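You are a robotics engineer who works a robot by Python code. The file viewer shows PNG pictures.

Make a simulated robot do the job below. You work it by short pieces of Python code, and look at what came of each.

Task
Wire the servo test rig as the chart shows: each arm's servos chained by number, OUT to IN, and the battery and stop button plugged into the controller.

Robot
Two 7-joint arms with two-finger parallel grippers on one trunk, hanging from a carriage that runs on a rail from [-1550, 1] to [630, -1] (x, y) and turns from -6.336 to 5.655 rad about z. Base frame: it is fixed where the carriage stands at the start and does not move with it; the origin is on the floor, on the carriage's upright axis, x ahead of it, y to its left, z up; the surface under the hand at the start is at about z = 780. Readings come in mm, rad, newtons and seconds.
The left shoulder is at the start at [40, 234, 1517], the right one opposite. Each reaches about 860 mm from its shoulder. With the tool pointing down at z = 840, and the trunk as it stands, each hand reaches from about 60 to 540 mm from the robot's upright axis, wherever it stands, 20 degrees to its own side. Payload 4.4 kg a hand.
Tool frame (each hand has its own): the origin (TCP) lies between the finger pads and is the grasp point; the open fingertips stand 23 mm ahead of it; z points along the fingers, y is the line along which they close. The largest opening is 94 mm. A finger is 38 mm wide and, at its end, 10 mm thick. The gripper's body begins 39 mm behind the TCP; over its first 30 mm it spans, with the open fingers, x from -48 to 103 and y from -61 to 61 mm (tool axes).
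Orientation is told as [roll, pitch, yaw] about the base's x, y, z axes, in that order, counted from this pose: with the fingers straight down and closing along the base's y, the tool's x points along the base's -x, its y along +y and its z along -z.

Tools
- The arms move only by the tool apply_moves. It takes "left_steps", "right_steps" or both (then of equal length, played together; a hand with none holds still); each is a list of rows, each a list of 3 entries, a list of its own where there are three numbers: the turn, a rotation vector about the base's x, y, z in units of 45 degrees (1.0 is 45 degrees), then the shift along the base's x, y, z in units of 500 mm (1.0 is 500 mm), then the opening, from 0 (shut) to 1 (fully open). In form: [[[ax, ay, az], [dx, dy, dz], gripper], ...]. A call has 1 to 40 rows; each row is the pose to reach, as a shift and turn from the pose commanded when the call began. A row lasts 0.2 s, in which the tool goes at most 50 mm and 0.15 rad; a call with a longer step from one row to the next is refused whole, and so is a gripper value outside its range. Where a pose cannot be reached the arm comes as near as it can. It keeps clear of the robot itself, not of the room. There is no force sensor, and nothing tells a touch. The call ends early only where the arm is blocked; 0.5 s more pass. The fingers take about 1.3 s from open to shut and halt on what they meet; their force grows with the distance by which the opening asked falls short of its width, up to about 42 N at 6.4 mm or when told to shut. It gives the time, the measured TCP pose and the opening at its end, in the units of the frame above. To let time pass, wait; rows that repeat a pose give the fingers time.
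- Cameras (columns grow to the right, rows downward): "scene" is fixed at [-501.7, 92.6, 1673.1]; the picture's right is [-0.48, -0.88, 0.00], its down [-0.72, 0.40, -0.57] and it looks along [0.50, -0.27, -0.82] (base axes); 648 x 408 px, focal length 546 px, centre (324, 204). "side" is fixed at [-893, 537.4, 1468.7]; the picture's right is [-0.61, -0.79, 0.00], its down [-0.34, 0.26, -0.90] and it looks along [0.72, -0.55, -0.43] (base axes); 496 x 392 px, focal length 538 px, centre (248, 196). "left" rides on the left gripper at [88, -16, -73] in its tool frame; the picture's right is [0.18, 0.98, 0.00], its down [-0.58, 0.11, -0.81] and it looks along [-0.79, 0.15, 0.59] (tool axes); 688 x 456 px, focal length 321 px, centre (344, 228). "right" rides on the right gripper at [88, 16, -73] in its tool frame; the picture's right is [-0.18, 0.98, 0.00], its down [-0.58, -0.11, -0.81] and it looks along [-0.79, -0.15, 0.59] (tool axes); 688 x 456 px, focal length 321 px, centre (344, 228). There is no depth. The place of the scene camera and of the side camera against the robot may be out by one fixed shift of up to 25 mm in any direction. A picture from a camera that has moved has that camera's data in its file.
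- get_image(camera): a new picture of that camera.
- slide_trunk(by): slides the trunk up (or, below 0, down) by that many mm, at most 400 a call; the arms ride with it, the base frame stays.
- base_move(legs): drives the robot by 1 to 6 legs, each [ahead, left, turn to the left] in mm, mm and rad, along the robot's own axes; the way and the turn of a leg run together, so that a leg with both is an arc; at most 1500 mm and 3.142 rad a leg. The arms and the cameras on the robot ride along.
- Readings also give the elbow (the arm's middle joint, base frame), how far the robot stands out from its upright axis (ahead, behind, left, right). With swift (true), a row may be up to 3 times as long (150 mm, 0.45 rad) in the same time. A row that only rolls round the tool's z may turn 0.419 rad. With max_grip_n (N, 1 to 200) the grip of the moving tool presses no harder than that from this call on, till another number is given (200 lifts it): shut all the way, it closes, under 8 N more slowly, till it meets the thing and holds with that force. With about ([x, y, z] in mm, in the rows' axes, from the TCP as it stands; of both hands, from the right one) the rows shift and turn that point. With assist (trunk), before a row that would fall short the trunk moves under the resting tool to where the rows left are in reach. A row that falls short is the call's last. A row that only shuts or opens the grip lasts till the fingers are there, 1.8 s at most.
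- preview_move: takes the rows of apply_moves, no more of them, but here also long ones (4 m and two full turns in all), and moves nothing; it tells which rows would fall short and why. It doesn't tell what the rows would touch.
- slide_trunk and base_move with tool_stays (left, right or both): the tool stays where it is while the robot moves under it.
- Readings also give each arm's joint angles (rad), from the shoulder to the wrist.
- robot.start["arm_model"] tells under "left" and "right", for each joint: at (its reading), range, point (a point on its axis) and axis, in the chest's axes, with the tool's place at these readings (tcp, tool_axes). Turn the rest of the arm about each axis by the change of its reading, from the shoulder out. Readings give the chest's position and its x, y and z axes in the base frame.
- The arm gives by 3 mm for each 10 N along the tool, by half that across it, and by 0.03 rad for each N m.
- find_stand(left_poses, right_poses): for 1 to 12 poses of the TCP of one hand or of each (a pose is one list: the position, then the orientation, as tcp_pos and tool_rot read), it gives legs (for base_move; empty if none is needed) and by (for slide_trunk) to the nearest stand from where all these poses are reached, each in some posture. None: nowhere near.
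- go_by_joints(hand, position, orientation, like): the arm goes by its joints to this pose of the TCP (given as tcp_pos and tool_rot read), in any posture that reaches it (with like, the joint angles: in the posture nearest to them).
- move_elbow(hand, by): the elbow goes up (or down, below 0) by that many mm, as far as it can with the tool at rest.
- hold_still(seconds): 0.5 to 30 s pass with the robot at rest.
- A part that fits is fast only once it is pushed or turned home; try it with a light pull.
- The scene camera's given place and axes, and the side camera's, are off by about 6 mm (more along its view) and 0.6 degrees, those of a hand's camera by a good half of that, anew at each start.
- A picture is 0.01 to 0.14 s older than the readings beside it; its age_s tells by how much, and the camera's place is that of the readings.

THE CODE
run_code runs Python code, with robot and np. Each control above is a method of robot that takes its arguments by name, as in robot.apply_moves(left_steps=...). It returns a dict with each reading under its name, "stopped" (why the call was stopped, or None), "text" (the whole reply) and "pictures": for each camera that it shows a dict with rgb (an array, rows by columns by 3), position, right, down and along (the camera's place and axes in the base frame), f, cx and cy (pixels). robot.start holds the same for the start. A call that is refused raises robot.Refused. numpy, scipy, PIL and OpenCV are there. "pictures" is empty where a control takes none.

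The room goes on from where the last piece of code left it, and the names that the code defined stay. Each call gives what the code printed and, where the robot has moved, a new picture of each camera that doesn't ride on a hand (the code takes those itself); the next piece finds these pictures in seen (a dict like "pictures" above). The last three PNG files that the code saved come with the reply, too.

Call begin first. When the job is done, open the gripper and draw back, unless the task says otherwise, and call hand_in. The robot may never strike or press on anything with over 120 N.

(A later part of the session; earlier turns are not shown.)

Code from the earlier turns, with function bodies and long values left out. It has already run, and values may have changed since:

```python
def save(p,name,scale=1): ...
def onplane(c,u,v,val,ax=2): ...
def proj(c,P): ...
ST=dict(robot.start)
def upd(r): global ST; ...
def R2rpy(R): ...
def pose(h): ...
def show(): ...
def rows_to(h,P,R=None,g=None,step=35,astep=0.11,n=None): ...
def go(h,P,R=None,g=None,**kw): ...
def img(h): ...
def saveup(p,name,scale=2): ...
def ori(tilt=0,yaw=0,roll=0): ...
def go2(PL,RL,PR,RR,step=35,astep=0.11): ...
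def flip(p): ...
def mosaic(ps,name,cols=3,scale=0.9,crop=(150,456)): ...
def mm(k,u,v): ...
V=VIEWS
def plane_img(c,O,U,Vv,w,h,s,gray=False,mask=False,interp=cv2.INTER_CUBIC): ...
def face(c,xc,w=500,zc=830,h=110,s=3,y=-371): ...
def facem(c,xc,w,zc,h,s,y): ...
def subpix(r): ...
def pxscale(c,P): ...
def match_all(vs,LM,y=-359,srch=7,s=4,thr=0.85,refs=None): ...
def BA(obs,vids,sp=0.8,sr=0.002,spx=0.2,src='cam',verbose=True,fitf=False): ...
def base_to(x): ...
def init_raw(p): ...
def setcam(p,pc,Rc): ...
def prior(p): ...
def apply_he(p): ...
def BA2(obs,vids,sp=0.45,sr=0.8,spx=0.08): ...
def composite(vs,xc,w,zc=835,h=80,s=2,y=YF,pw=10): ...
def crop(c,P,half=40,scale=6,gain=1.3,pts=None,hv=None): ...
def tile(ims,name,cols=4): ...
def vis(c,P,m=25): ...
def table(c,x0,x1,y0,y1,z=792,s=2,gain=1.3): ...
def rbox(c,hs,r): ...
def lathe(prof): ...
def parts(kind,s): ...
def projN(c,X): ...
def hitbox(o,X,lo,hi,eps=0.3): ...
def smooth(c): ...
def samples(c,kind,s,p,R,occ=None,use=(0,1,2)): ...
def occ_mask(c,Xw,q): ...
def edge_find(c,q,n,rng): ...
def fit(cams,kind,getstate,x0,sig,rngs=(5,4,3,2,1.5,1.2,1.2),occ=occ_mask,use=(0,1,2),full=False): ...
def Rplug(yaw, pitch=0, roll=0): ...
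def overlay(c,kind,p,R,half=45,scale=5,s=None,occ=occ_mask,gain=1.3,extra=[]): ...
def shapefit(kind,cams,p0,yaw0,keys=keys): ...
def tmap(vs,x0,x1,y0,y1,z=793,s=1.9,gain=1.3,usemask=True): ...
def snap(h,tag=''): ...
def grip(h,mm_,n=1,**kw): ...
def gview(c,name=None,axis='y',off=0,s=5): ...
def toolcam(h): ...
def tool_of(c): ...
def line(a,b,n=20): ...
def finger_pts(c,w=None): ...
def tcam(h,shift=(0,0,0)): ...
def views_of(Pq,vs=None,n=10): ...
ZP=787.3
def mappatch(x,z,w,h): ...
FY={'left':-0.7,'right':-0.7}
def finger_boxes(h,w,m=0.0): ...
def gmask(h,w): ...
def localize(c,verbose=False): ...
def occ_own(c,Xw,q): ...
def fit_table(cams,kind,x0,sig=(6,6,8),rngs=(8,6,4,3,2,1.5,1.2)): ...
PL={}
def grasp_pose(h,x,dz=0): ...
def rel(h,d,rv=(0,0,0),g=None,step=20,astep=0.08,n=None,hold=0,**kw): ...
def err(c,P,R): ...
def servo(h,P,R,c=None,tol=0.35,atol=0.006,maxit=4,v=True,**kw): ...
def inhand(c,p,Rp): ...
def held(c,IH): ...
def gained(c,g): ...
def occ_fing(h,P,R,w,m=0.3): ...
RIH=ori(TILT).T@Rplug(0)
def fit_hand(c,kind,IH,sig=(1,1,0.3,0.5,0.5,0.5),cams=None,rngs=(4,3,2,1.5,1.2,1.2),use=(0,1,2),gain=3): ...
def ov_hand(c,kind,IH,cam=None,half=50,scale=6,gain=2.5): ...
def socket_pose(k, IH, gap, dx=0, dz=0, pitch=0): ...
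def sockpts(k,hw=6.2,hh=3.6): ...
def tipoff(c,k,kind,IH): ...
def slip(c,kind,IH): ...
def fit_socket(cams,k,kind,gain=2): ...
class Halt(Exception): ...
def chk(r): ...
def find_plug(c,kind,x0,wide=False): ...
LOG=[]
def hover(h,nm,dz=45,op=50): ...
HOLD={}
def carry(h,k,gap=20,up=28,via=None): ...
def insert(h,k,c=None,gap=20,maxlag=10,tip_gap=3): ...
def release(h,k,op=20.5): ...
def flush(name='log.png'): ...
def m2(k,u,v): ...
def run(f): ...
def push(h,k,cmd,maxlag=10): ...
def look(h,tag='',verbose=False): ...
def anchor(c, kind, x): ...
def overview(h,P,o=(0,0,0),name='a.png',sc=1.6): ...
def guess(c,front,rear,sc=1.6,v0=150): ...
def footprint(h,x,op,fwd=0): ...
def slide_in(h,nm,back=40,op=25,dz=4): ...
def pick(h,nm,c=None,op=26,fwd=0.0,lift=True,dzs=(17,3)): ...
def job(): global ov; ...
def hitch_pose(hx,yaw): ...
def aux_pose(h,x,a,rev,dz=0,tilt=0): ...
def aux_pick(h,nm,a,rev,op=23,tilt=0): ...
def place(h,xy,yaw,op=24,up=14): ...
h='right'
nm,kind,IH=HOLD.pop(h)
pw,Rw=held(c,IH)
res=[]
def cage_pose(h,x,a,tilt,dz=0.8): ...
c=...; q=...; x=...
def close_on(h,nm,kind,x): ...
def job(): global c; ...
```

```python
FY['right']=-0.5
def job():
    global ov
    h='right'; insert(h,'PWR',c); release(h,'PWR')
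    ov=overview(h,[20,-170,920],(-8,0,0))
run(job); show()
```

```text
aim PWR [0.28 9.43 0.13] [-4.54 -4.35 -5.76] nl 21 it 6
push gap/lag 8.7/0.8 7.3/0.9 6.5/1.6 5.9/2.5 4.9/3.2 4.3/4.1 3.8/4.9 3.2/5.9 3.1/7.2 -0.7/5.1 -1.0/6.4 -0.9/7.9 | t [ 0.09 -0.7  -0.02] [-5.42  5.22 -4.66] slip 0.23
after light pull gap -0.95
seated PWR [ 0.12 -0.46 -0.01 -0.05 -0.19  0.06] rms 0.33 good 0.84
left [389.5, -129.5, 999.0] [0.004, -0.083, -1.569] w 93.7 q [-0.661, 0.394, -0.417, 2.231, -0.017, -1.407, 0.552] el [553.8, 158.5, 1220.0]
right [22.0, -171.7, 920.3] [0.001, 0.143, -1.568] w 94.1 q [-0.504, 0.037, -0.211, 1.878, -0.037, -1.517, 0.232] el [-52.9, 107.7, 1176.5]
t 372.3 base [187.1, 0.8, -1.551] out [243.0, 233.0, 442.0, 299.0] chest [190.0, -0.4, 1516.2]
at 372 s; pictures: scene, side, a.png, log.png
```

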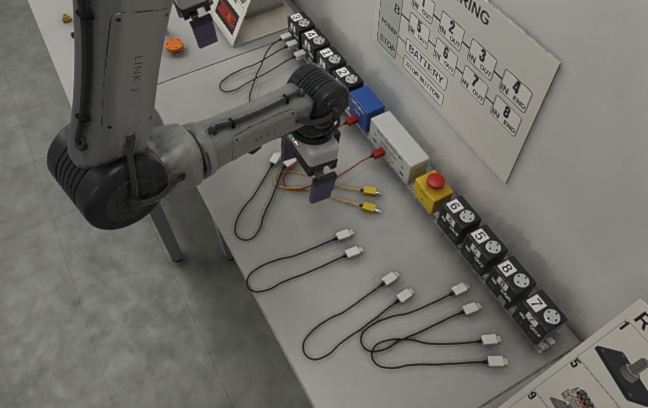

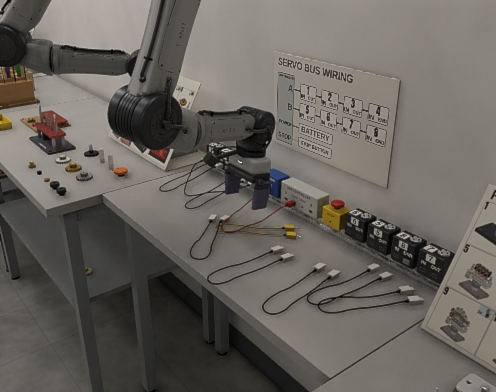

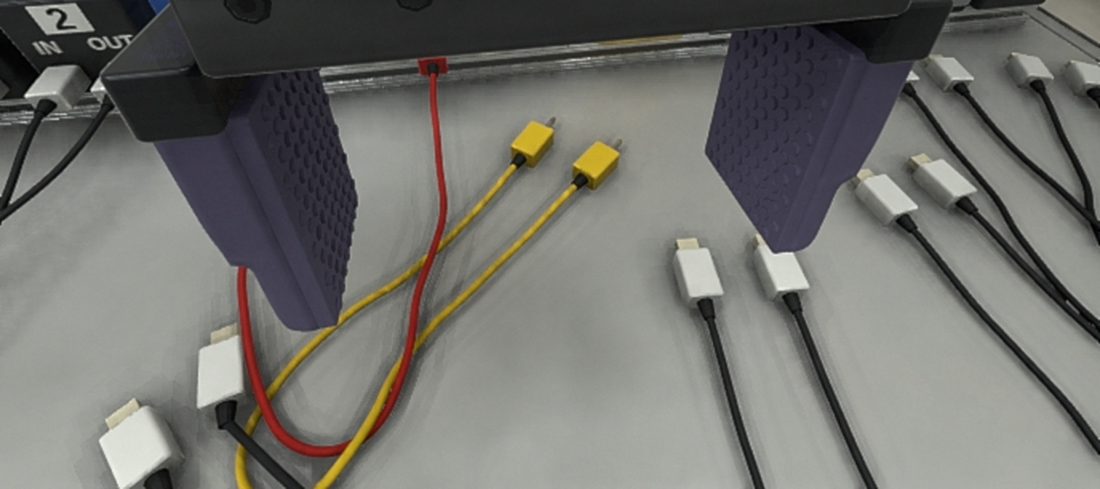

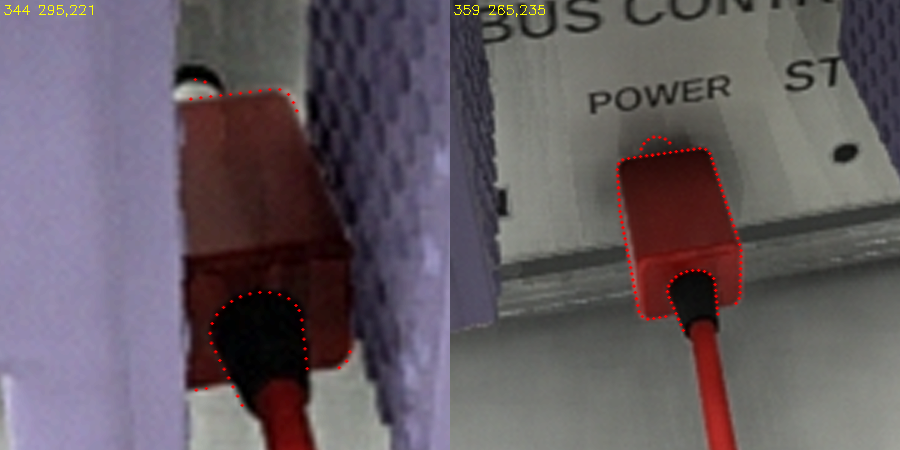

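```python
for nm,kind,fr,re_ in(('ya','y',(542,125),(522,147)),('yb','y',(608,147),(585,168))):
    g=guess(ov,fr,re_); x,q=find_plug(ov,kind,g,wide=True); print(nm,g,x,q['good']); PL[nm]=(kind,x)
def job():
    global ov
    h='right'; hover(h,'ya'); pick(h,'ya'); c=carry(h,'STP'); insert(h,'STP',c); release(h,'STP')
    ov=overview(h,[0,-190,910],(-3,0,0))
run(job); show()
```

```text
ya [  -2.32 -308.44  -42.25] [  -3.4  -308.69  -40.87] 0.9546728134155273
yb [ -35.88 -285.2   -51.56] [ -37.   -285.81  -49.72] 0.9324784874916077
hover ya [  -3.79 -308.17  -40.69] rms 0.38 good 0.78 nl 8
pick ya d [-0.51  0.13 -0.01] w 14.7 IH [-22.74  -0.71  20.91] fit [ 0.32 -0.21 -0.    0.08] rms 0.30 nl 1 1
carry STP slip [ 0.07  0.18 -0.    0.03] rms 0.25 good 0.96 nl 37
aim STP [ 0.04 15.56  0.04] [-2.3  -3.13  2.06] nl 24 it 1
push gap/lag 13.1/-0.9 12.2/-0.4 11.3/0.2 10.6/1.0 9.3/1.2 7.0/0.4 6.1/1.0 5.4/1.8 4.8/2.7 3.8/3.3 3.2/4.3 3.1/5.6 0.2/4.3 -1.0/4.6 -1.0/6.1 -1.0/7.6 | t [-0.16 -0.85 -0.44] [-3.69  6.91  1.8 ] slip 0.12
after light pull gap -1.04
seated STP [ 0.07 -0.4  -0.01  0.04 -0.09 -0.14] rms 0.43 good 0.75
left [388.1, -130.2, 999.7] [0.004, -0.083, -1.569] w 93.7 q [-0.661, 0.396, -0.417, 2.234, -0.017, -1.408, 0.552] el [553.3, 160.9, 1221.1]
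right [-1.1, -188.5, 911.8] [0.003, 0.044, -1.57] w 94.0 q [-0.501, 0.086, -0.19, 1.862, -0.005, -1.4, 0.229] el [-75.5, 107.6, 1174.5]
t 397.8 base [187.1, 0.8, -1.551] out [240.0, 233.0, 442.0, 318.0] chest [191.2, 0.4, 1516.5]
at 398 s; pictures: scene, side, a.png, log.png
```

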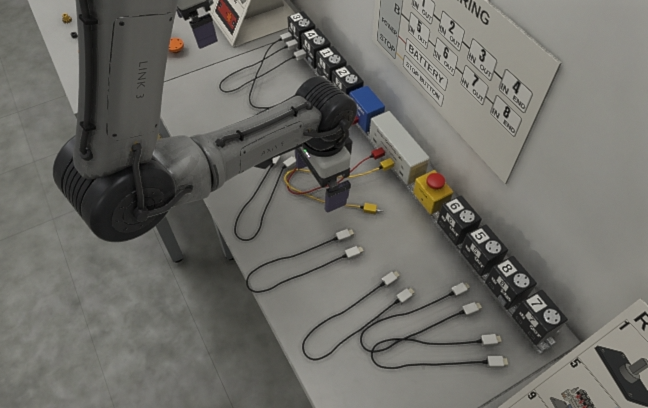

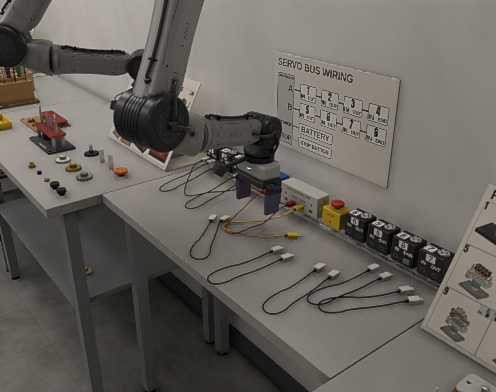

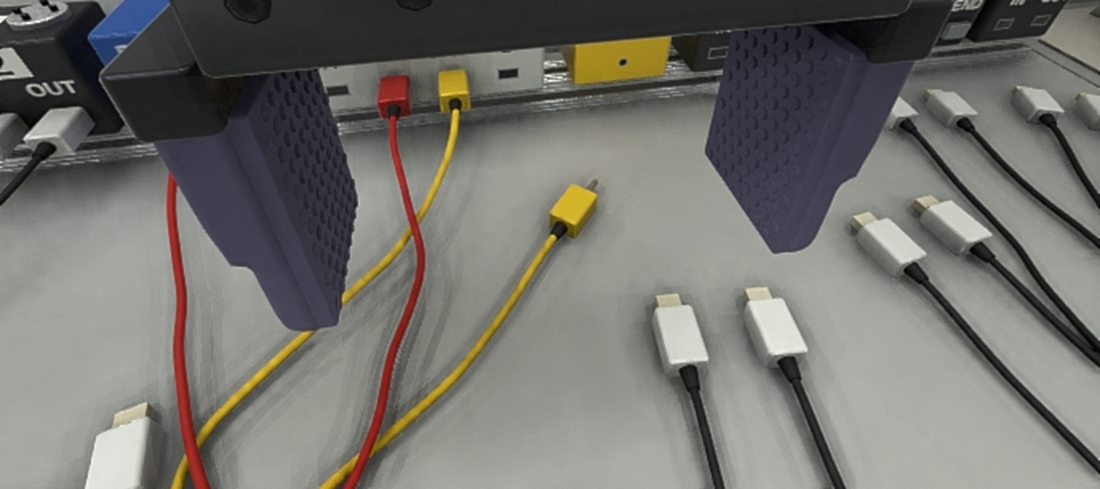

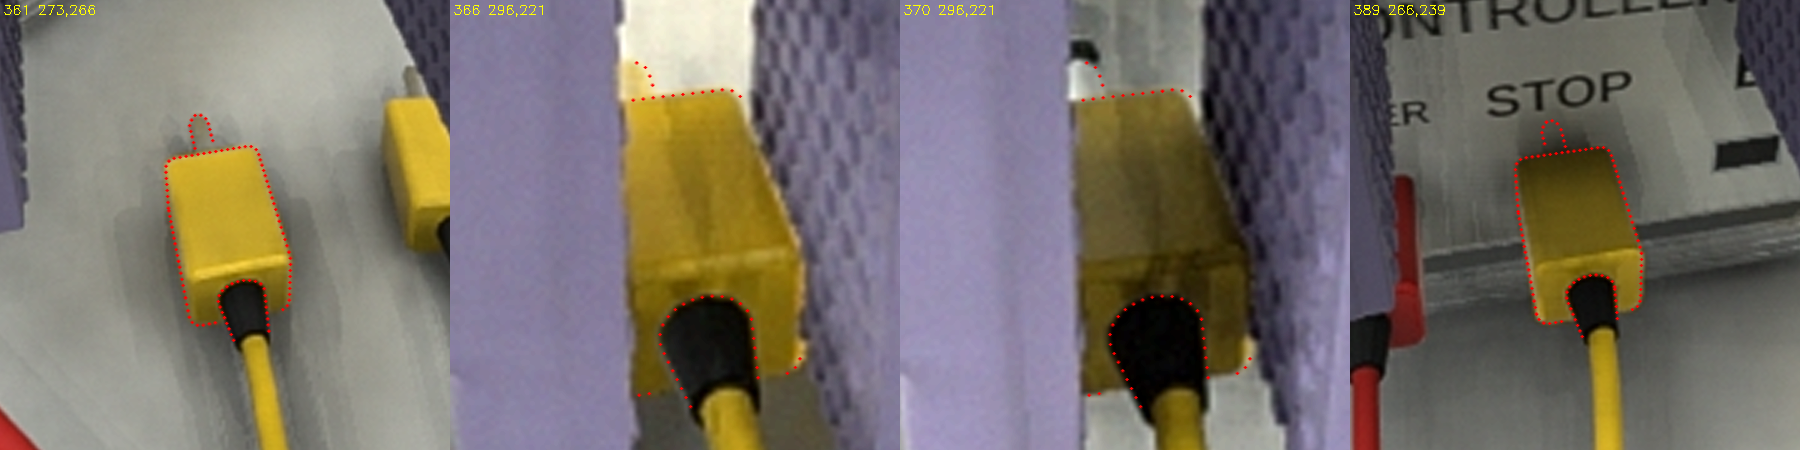

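```python
go('right',[-75,-250,840],ori(25),g=1.0); b1=look('right'); go('right',[-50,-240,880],ori(20)); b2=look('right')
obs_=[]
for k in (b1,b2,V[0],V[17]):
    im=k['rgb'].astype(int); m=((im[...,0]>1.8*im[...,1])&(im[...,0]>50)).astype(np.uint8); u,v=proj(k,[-78.7,-378,866]).astype(int)
    mm_=np.zeros_like(m); mm_[max(0,v-30):v+30,max(0,u-50):u+50]=1; m*=mm_
    if m.sum()<20: continue
    vv,uu=np.nonzero(m); Ps=np.array([onplane(k,a+.5,b+.5,-378,1) for a,b in zip(uu,vv)])
    print(k['id'],k['position'],'x',Ps[:,0].min(),Ps[:,0].max(),'z',Ps[:,2].min(),Ps[:,2].max())
tile([crop(k,[-78.7,-378,860],60,4) for k in (b1,b2)],'t.png',2)
g=guess(ov,(585,190),(563,214)); x,q=find_plug(ov,'y',g,wide=True); print(g,x,q['good']); PL['yb']=('y',x)
```

```text
392 [ -33.11 -137.46  920.09] x -94.06538723485673 -62.00112393209814 z 857.4751040642304 873.209301821102
0 [  85.19 -157.02  966.16] x -96.93678372653171 -58.50417136130061 z 853.6952016500674 876.4024871588686
17 [ -81.23 -138.72  937.12] x -94.52983710063177 -62.57783885210635 z 856.8320170884679 871.6745384553842
[ -38.04 -286.05  -46.47] [ -38.71 -287.27  -42.1 ] 0.9549028873443604
at 400 s; pictures: scene, side, t.png
```

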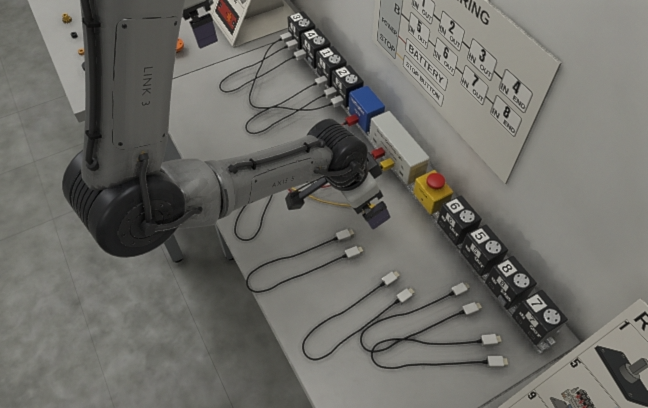

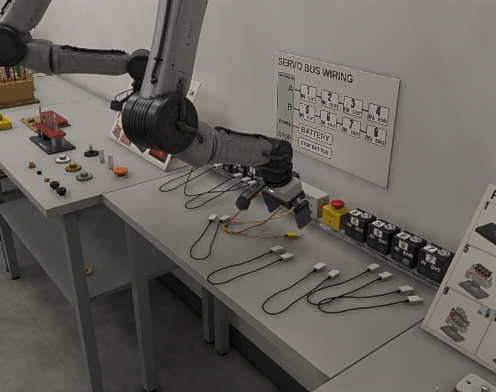

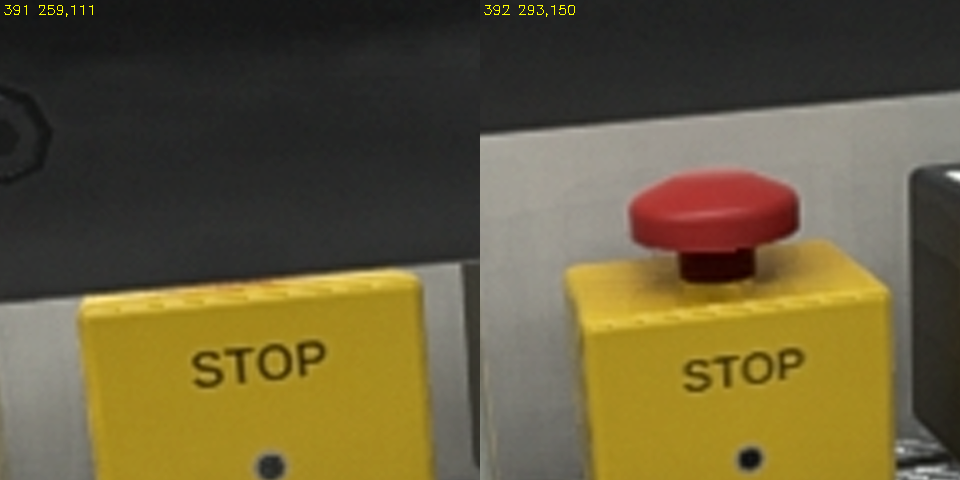

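```python
def job():
    global ov
    h='right'; hover(h,'yb'); pick(h,'yb'); c=carry(h,'BTN'); insert(h,'BTN',c); release(h,'BTN')
    chk(go(h,[-60,-260,900])); ov=overview(h,[110,-110,920],(-8,0,0))
run(job); show()
```

```text
hover yb [ -38.58 -286.97  -42.17] rms 0.32 good 0.84 nl 7
pick yb d [ 0.02 -0.75  0.13] w 14.8 IH [-22.54  -0.65  20.69] fit [-0.61 -0.15 -0.    0.06] rms 0.32 nl 2 2
carry BTN slip [ 0.06  0.17 -0.    0.02] rms 0.25 good 0.99 nl 37
aim BTN [ 0.14 15.52 -0.19] [-1.27 -2.62 -4.08] nl 31 it 1
push gap/lag 13.1/-0.9 11.8/-0.7 10.7/-0.3 10.0/0.4 9.0/1.0 7.0/0.5 6.2/1.2 6.2/2.6 5.3/3.4 4.6/4.2 4.0/5.1 3.3/5.9 -0.1/4.0 -0.8/4.8 -0.8/6.3 -0.8/7.8 | t [-0.13 -0.7  -0.4 ] [-0.09  8.11 -0.96] slip 0.13
after light pull gap -0.83
seated BTN [-0.04 -0.17  0.01 -0.29  0.05  0.12] rms 0.33 good 0.71
left [388.9, -129.9, 999.4] [0.004, -0.083, -1.569] w 93.7 q [-0.661, 0.394, -0.417, 2.234, -0.017, -1.408, 0.552] el [553.3, 160.9, 1221.1]
right [108.4, -109.5, 917.9] [0.001, 0.142, -1.575] w 93.6 q [-0.639, -0.126, -0.326, 1.854, -0.26, -1.412, 0.298] el [8.2, 152.4, 1201.5]
t 427.7 base [187.1, 0.8, -1.551] out [207.0, 233.0, 442.0, 299.0] chest [188.7, -1.0, 1516.7]
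at 428 s; pictures: scene, side, a.png, log.png
```

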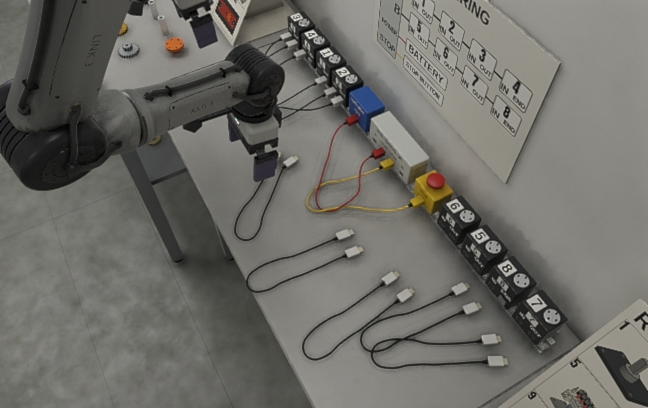

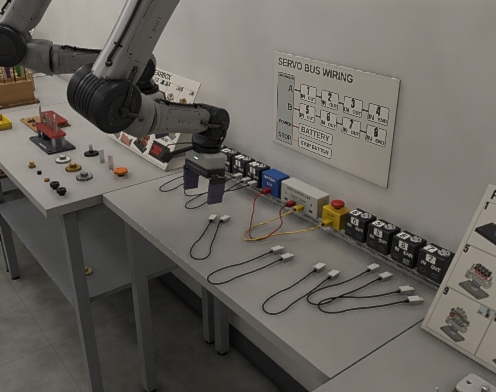

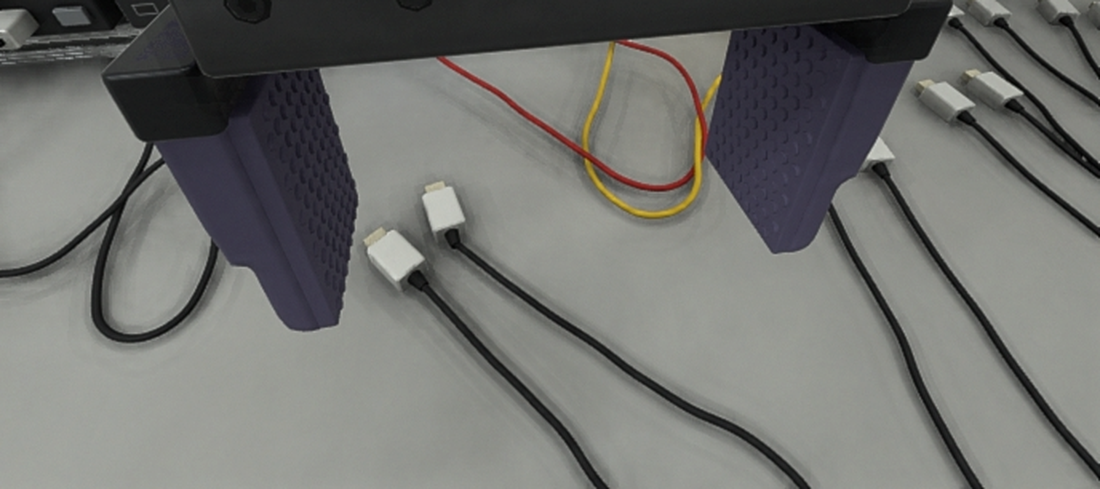

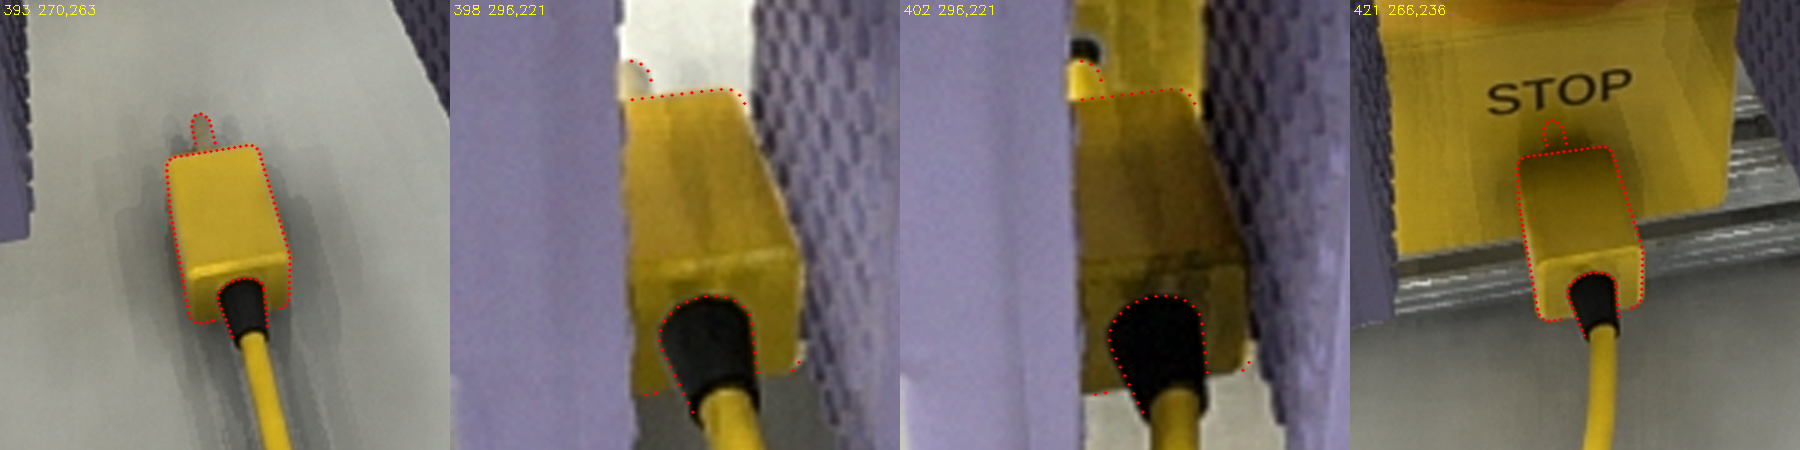

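```python
for nm,fr,re_ in(('c4a',(382,238),(405,268)),('c4b',(437,190),(448,222))):
    g=guess(ov,fr,re_); x,q=find_plug(ov,'w',g,wide=True); print(nm,g,x,q['good']); PL[nm]=('w',x)
go('right',[135,-150,900],ori(-25,15)); c=look('right')
save(crop(c,[150,-175,785],110,3.5,1.2,pts=[((0,255,0),footprint('right',PL['c4b'][1],21)),((255,0,255),footprint('left',PL['c4a'][1],21))]),'t.png')
```

```text
c4a [ 172.73 -181.81   31.09] [ 173.55 -181.73   37.34] 0.8856009840965271
c4b [ 146.55 -206.18   12.51] [ 146.49 -206.36   13.1 ] 0.866124153137207
at 429 s; pictures: scene, side, t.png
```

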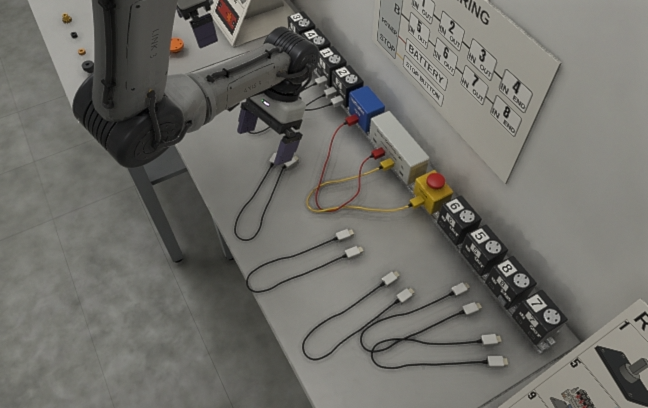

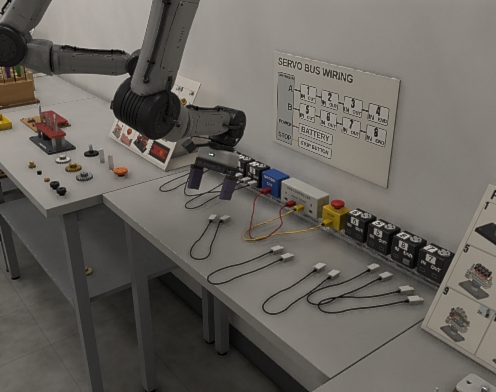

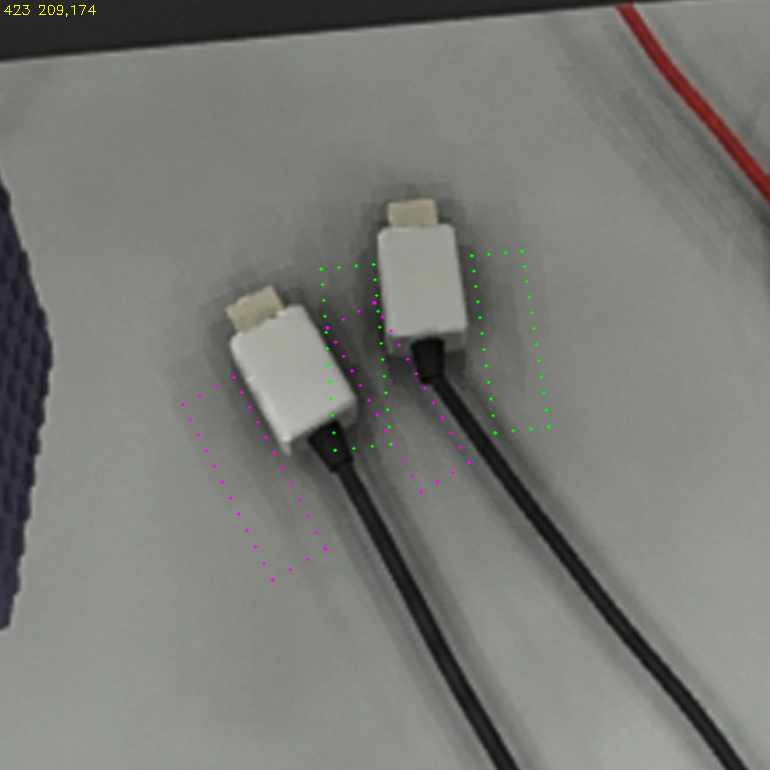

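```python
def job():
    global c
    h='right'; chk(go(h,[145,-190,880],ori(0,13))); aux_pick(h,'c4b',4,0,op=22,tilt=0); place(h,hitch_pose((108,-186),22),22,up=8)
    c=hover(h,'c4b')
run(job); show()
```

```text
aux [ 0.69 -0.23  0.05] good 0.93 10
w 14.6
hover c4b [ 119.36 -215.38   22.23] rms 0.25 good 0.90 nl 13
left [388.5, -130.3, 998.8] [0.004, -0.083, -1.569] w 93.7 q [-0.661, 0.396, -0.417, 2.234, -0.017, -1.408, 0.553] el [553.3, 160.9, 1221.1]
right [110.5, -193.3, 851.5] [-0.005, -0.088, -1.187] w 49.6 q [-0.405, -0.01, -0.414, 1.56, -0.195, -1.11, 0.086] el [-31.1, 77.3, 1159.7]
t 444.6 base [187.1, 0.8, -1.551] out [239.0, 233.0, 442.0, 297.0] chest [188.8, -1.0, 1516.7]
at 445 s; pictures: scene, side, log.png
```

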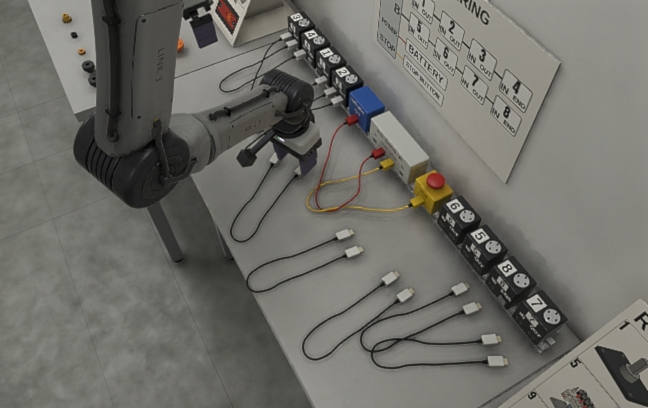

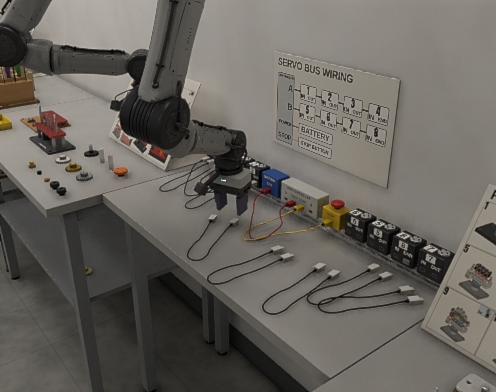

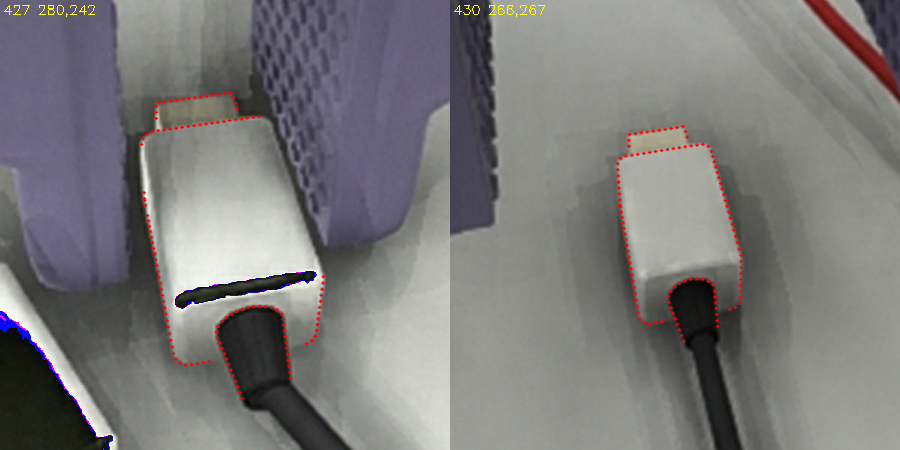

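```python
_crop=crop
def crop(c,P,half=40,scale=6,gain=1.3,pts=None,hv=None): return _crop(c,P,half,scale,float(gain),pts,hv)
def job():
    global c
    base_to(130); hover('right','c4b'); pick('right','c4b')
    chk(go('right',[40,-200,855],ori(5,0),step=20)); chk(go('right',[-25,-185,855],ori(5,0),step=20))
    chk(go('left',[230,-150,930],ori(5,20))); c=hover('left','c4a')
run(job); show()
```

```text
hover c4b [ 119.51 -215.48   22.33] rms 0.23 good 0.89 nl 9
pick c4b d [0.71 0.16 0.58] w 14.6 IH [-22.24  -0.63  20.42] fit [ 0.52 -0.13 -0.    0.01] rms 0.25 nl 5 5
hover c4a [ 173.48 -182.45   37.7 ] rms 0.29 good 0.82 nl 2
left [158.4, -163.5, 851.3] [-0.002, -0.082, -0.915] w 50.1 q [-0.45, -0.155, -0.442, 1.487, -0.431, -1.117, 1.168] el [291.6, 97.1, 1169.5]
right [-23.0, -185.8, 852.9] [-0.003, -0.087, -1.567] w 14.6 q [-0.492, -0.003, -0.216, 1.646, -0.141, -1.084, 0.26] el [-100.0, 104.5, 1172.6]
t 460.5 base [128.9, 0.2, -1.557] out [227.0, 184.0, 300.0, 292.0] chest [130.8, 0.0, 1517.0]
at 460 s; pictures: scene, side, log.png
```

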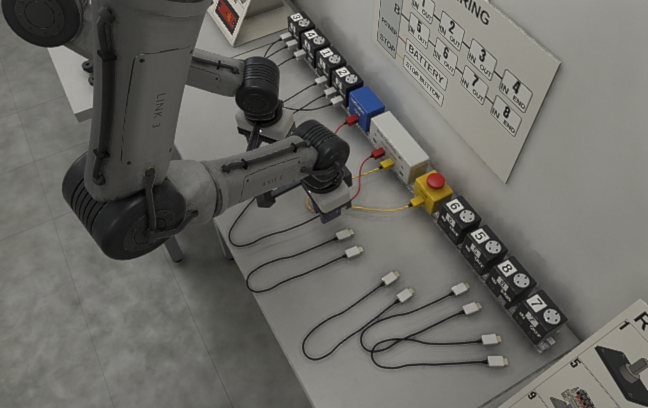

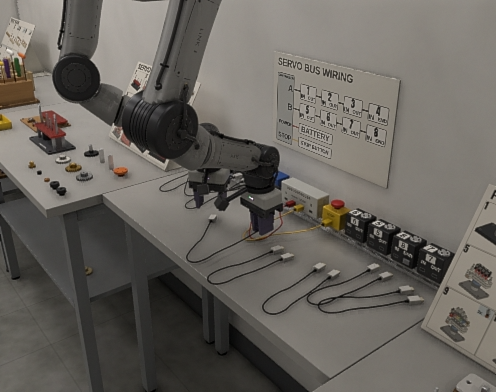

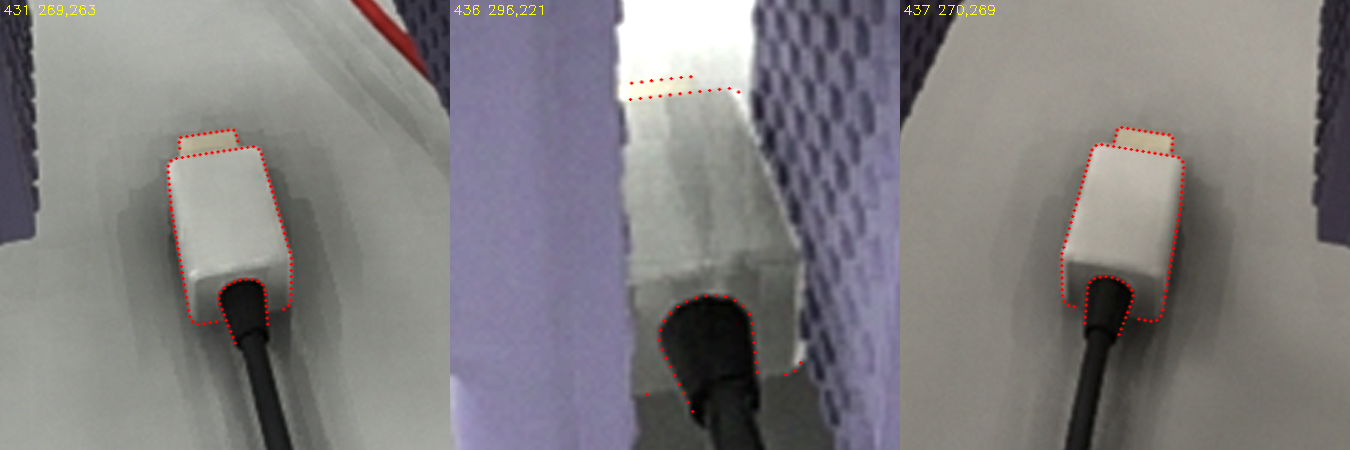

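```python
def job():
    global c
    pick('left','c4a')
    chk(go2([230,-190,900],ori(5,10),[20,-200,900],ori(5),step=20,astep=0.08))
    chk(go2([318,-295,900],ori(5),[87,-295,900],ori(5),step=20))
    chk(go2([318,-305,872],ori(5),[87,-305,872],ori(5),step=15))
    c=carry('left','1I'); insert('left','1I',c); release('left','1I')
    c=carry('right','A'); insert('right','A',c); release('right','A')
run(job); show()
```

```text
pick c4a d [-0.08  0.11 -0.77] w 14.8 IH [-21.99  -0.66  21.73] fit [0.26 0.04 0.   0.04] rms 0.33 nl 1 1
carry 1I slip [ 0.09 -0.1  -0.    0.06] rms 0.34 good 0.88 nl 18
aim 1I [-0.2   8.64  0.32] [ 0.55 -0.52 -0.01] nl 19 it 3
push gap/lag 7.3/0.2 6.3/0.7 6.4/2.2 5.6/3.0 4.7/3.7 4.4/4.9 1.8/3.7 1.0/4.4 -0.1/4.8 -0.2/6.2 -0.3/7.7 | t [-0.33 -0.21 -0.04] [ 3.1  15.72  0.96] slip 0.05
after light pull gap -0.32
seated 1I [-0.19 -0.43  0.    0.09  0.53 -0.03] rms 0.21 good 0.95
carry A slip [-0.03  0.09 -0.   -0.02] rms 0.42 good 0.88 nl 29
aim A [-0.04  8.28 -0.22] [ 0.85  0.98 -4.99] nl 20 it 3
push gap/lag 7.0/0.2 6.3/1.0 6.3/2.5 6.0/3.8 5.9/5.2 4.0/4.8 3.4/5.7 1.1/4.9 -0.5/4.8 -0.5/6.3 -0.5/7.7 | t [-0.31 -0.48 -0.14] [ 3.73  7.7  -2.93] slip 0.06
after light pull gap -0.50
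seated A [-0.19 -0.29 -0.01 -0.12  0.13 -0.1 ] rms 0.23 good 0.84
left [319.5, -333.1, 871.8] [0.003, -0.088, -1.567] w 49.6 q [-0.079, 0.218, -0.438, 1.475, 0.131, -1.234, 0.412] el [433.1, -36.6, 1147.8]
right [85.7, -332.1, 869.2] [0.0, -0.088, -1.573] w 49.9 q [-0.103, -0.173, -0.311, 1.342, -0.237, -1.22, 0.384] el [-33.4, -36.9, 1147.1]
t 496.0 base [128.9, 0.2, -1.557] out [380.0, 94.0, 376.0, 301.0] chest [131.1, -0.6, 1515.1]
at 496 s; pictures: scene, side, log.png
```

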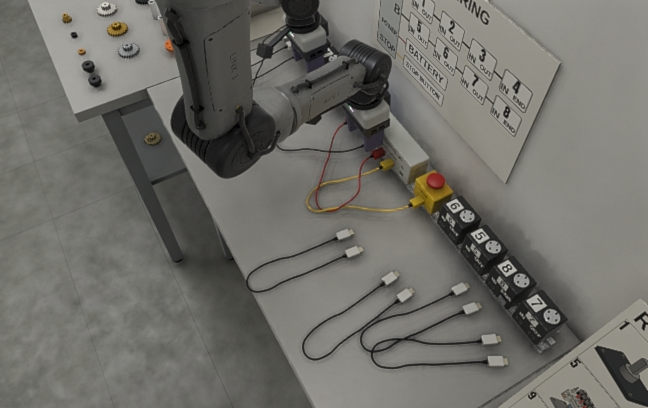

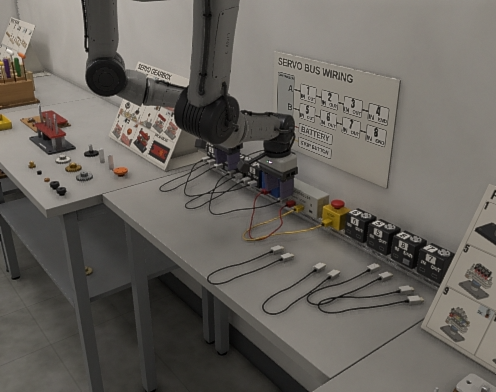

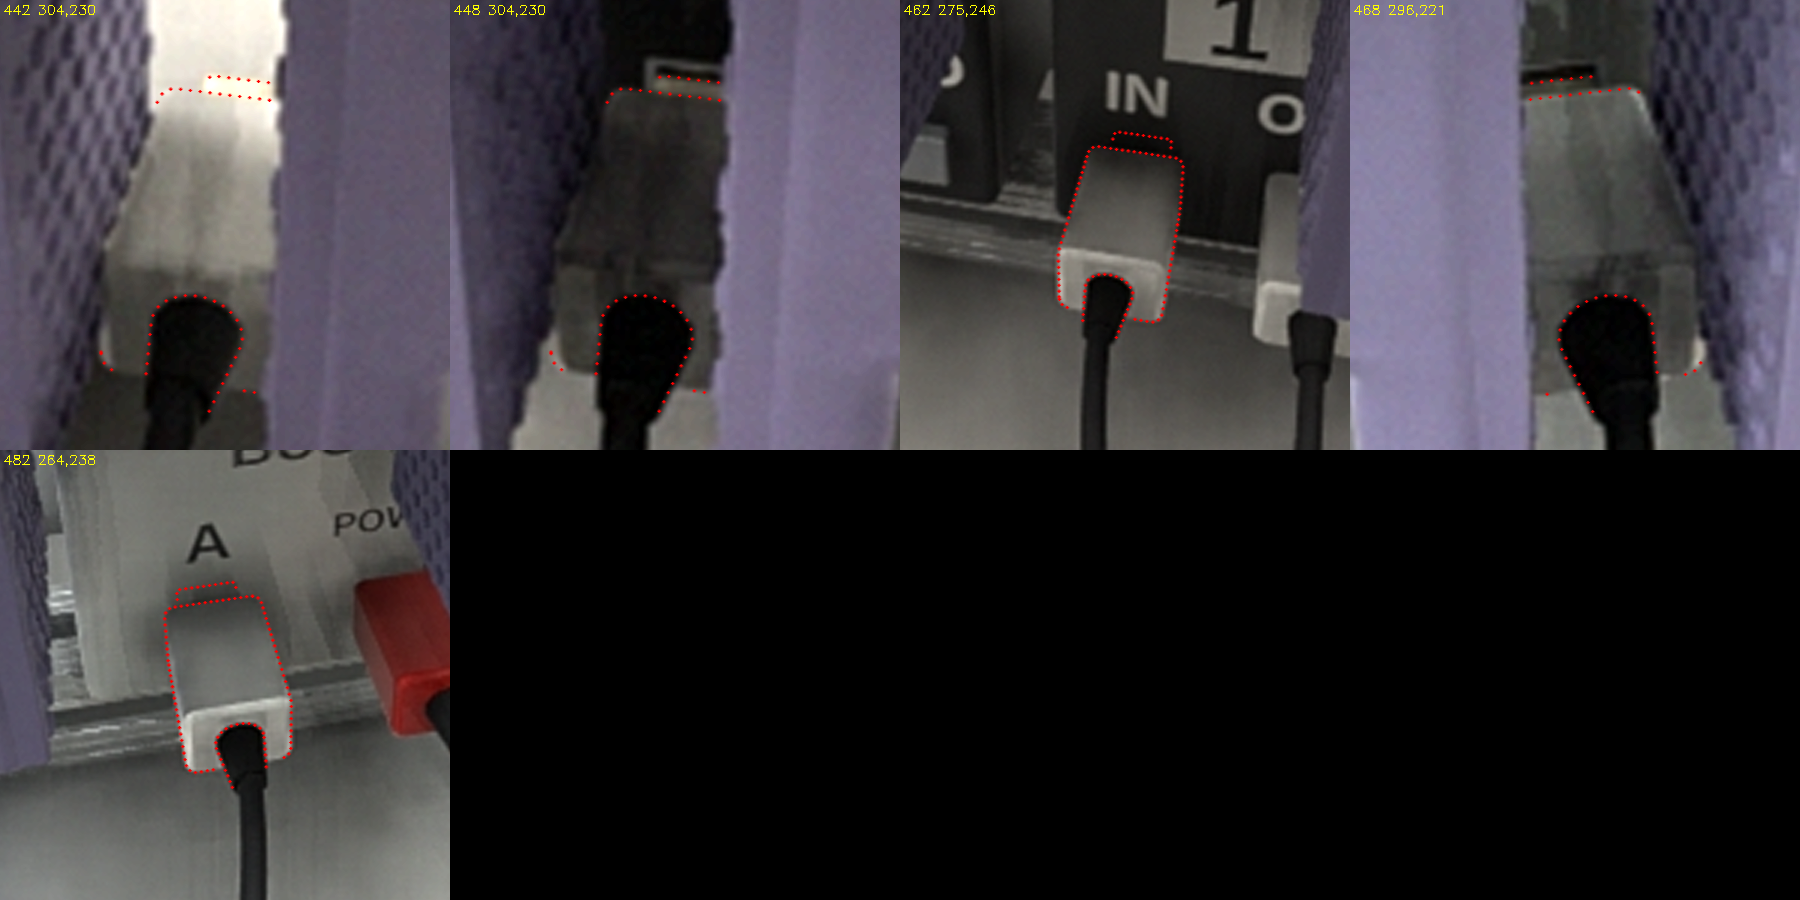

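```python
go2([290,-230,930],ori(5),[10,-230,930],ori(5)); grip('left',94); grip('right',94); base_to(-110); show()
E=[]
for P,o in(([-270,-270,930],(25,-50)),([-290,-190,960],(30,-30)),([-300,-290,1000],(30,-70)),([-330,-170,900],(20,-10))):
    go('right',P,ori(*o)); E.append(look('right')); print(ST['right_elbow'],E[-1]['nl'])
mosaic(E,'m.png',cols=2,scale=1.4,crop=(140,456))
go('right',[-270,-150,900],ori(-20)); ov=look('right'); go('right',[-290,-215,900],ori(-10)); ov2=look('right')
mosaic([ov,ov2],'a.png',cols=2,scale=1.4,crop=(150,456)); show()
```

```text
left [48.6, -227.5, 927.6] [-0.002, -0.085, -1.577] w 94.2 q [-0.342, 0.265, -0.49, 1.864, 0.019, -1.363, 0.525] el [207.4, 60.1, 1161.1]
right [-229.6, -230.5, 931.8] [0.0, -0.088, -1.573] w 94.1 q [-0.435, -0.019, -0.307, 1.859, -0.173, -1.363, 0.316] el [-331.5, 85.5, 1163.7]
t 502.1 base [-112.0, 0.3, -1.553] out [276.0, 160.0, 390.0, 294.0] chest [-110.3, 0.1, 1516.7]
[-277.4, 83.7, 1168.6] 20
[-354.9, 171.4, 1207.4] 0
[-278.5, 60.8, 1161.5] 0
[-475.2, 127.0, 1208.7] 30
left [47.6, -229.3, 927.1] [-0.002, -0.085, -1.577] w 94.2 q [-0.342, 0.265, -0.49, 1.864, 0.019, -1.363, 0.525] el [207.4, 60.1, 1161.1]
right [-288.7, -214.8, 899.0] [-0.001, 0.173, -1.57] w 94.1 q [-0.255, 0.351, -0.538, 1.742, 0.258, -1.485, 0.581] el [-459.5, 19.7, 1163.2]
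t 512.7 base [-108.8, 1.5, -1.556] out [298.0, 130.0, 390.0, 426.0] chest [-111.7, -1.1, 1516.5]
at 513 s; pictures: scene, side, m.png, a.png
```

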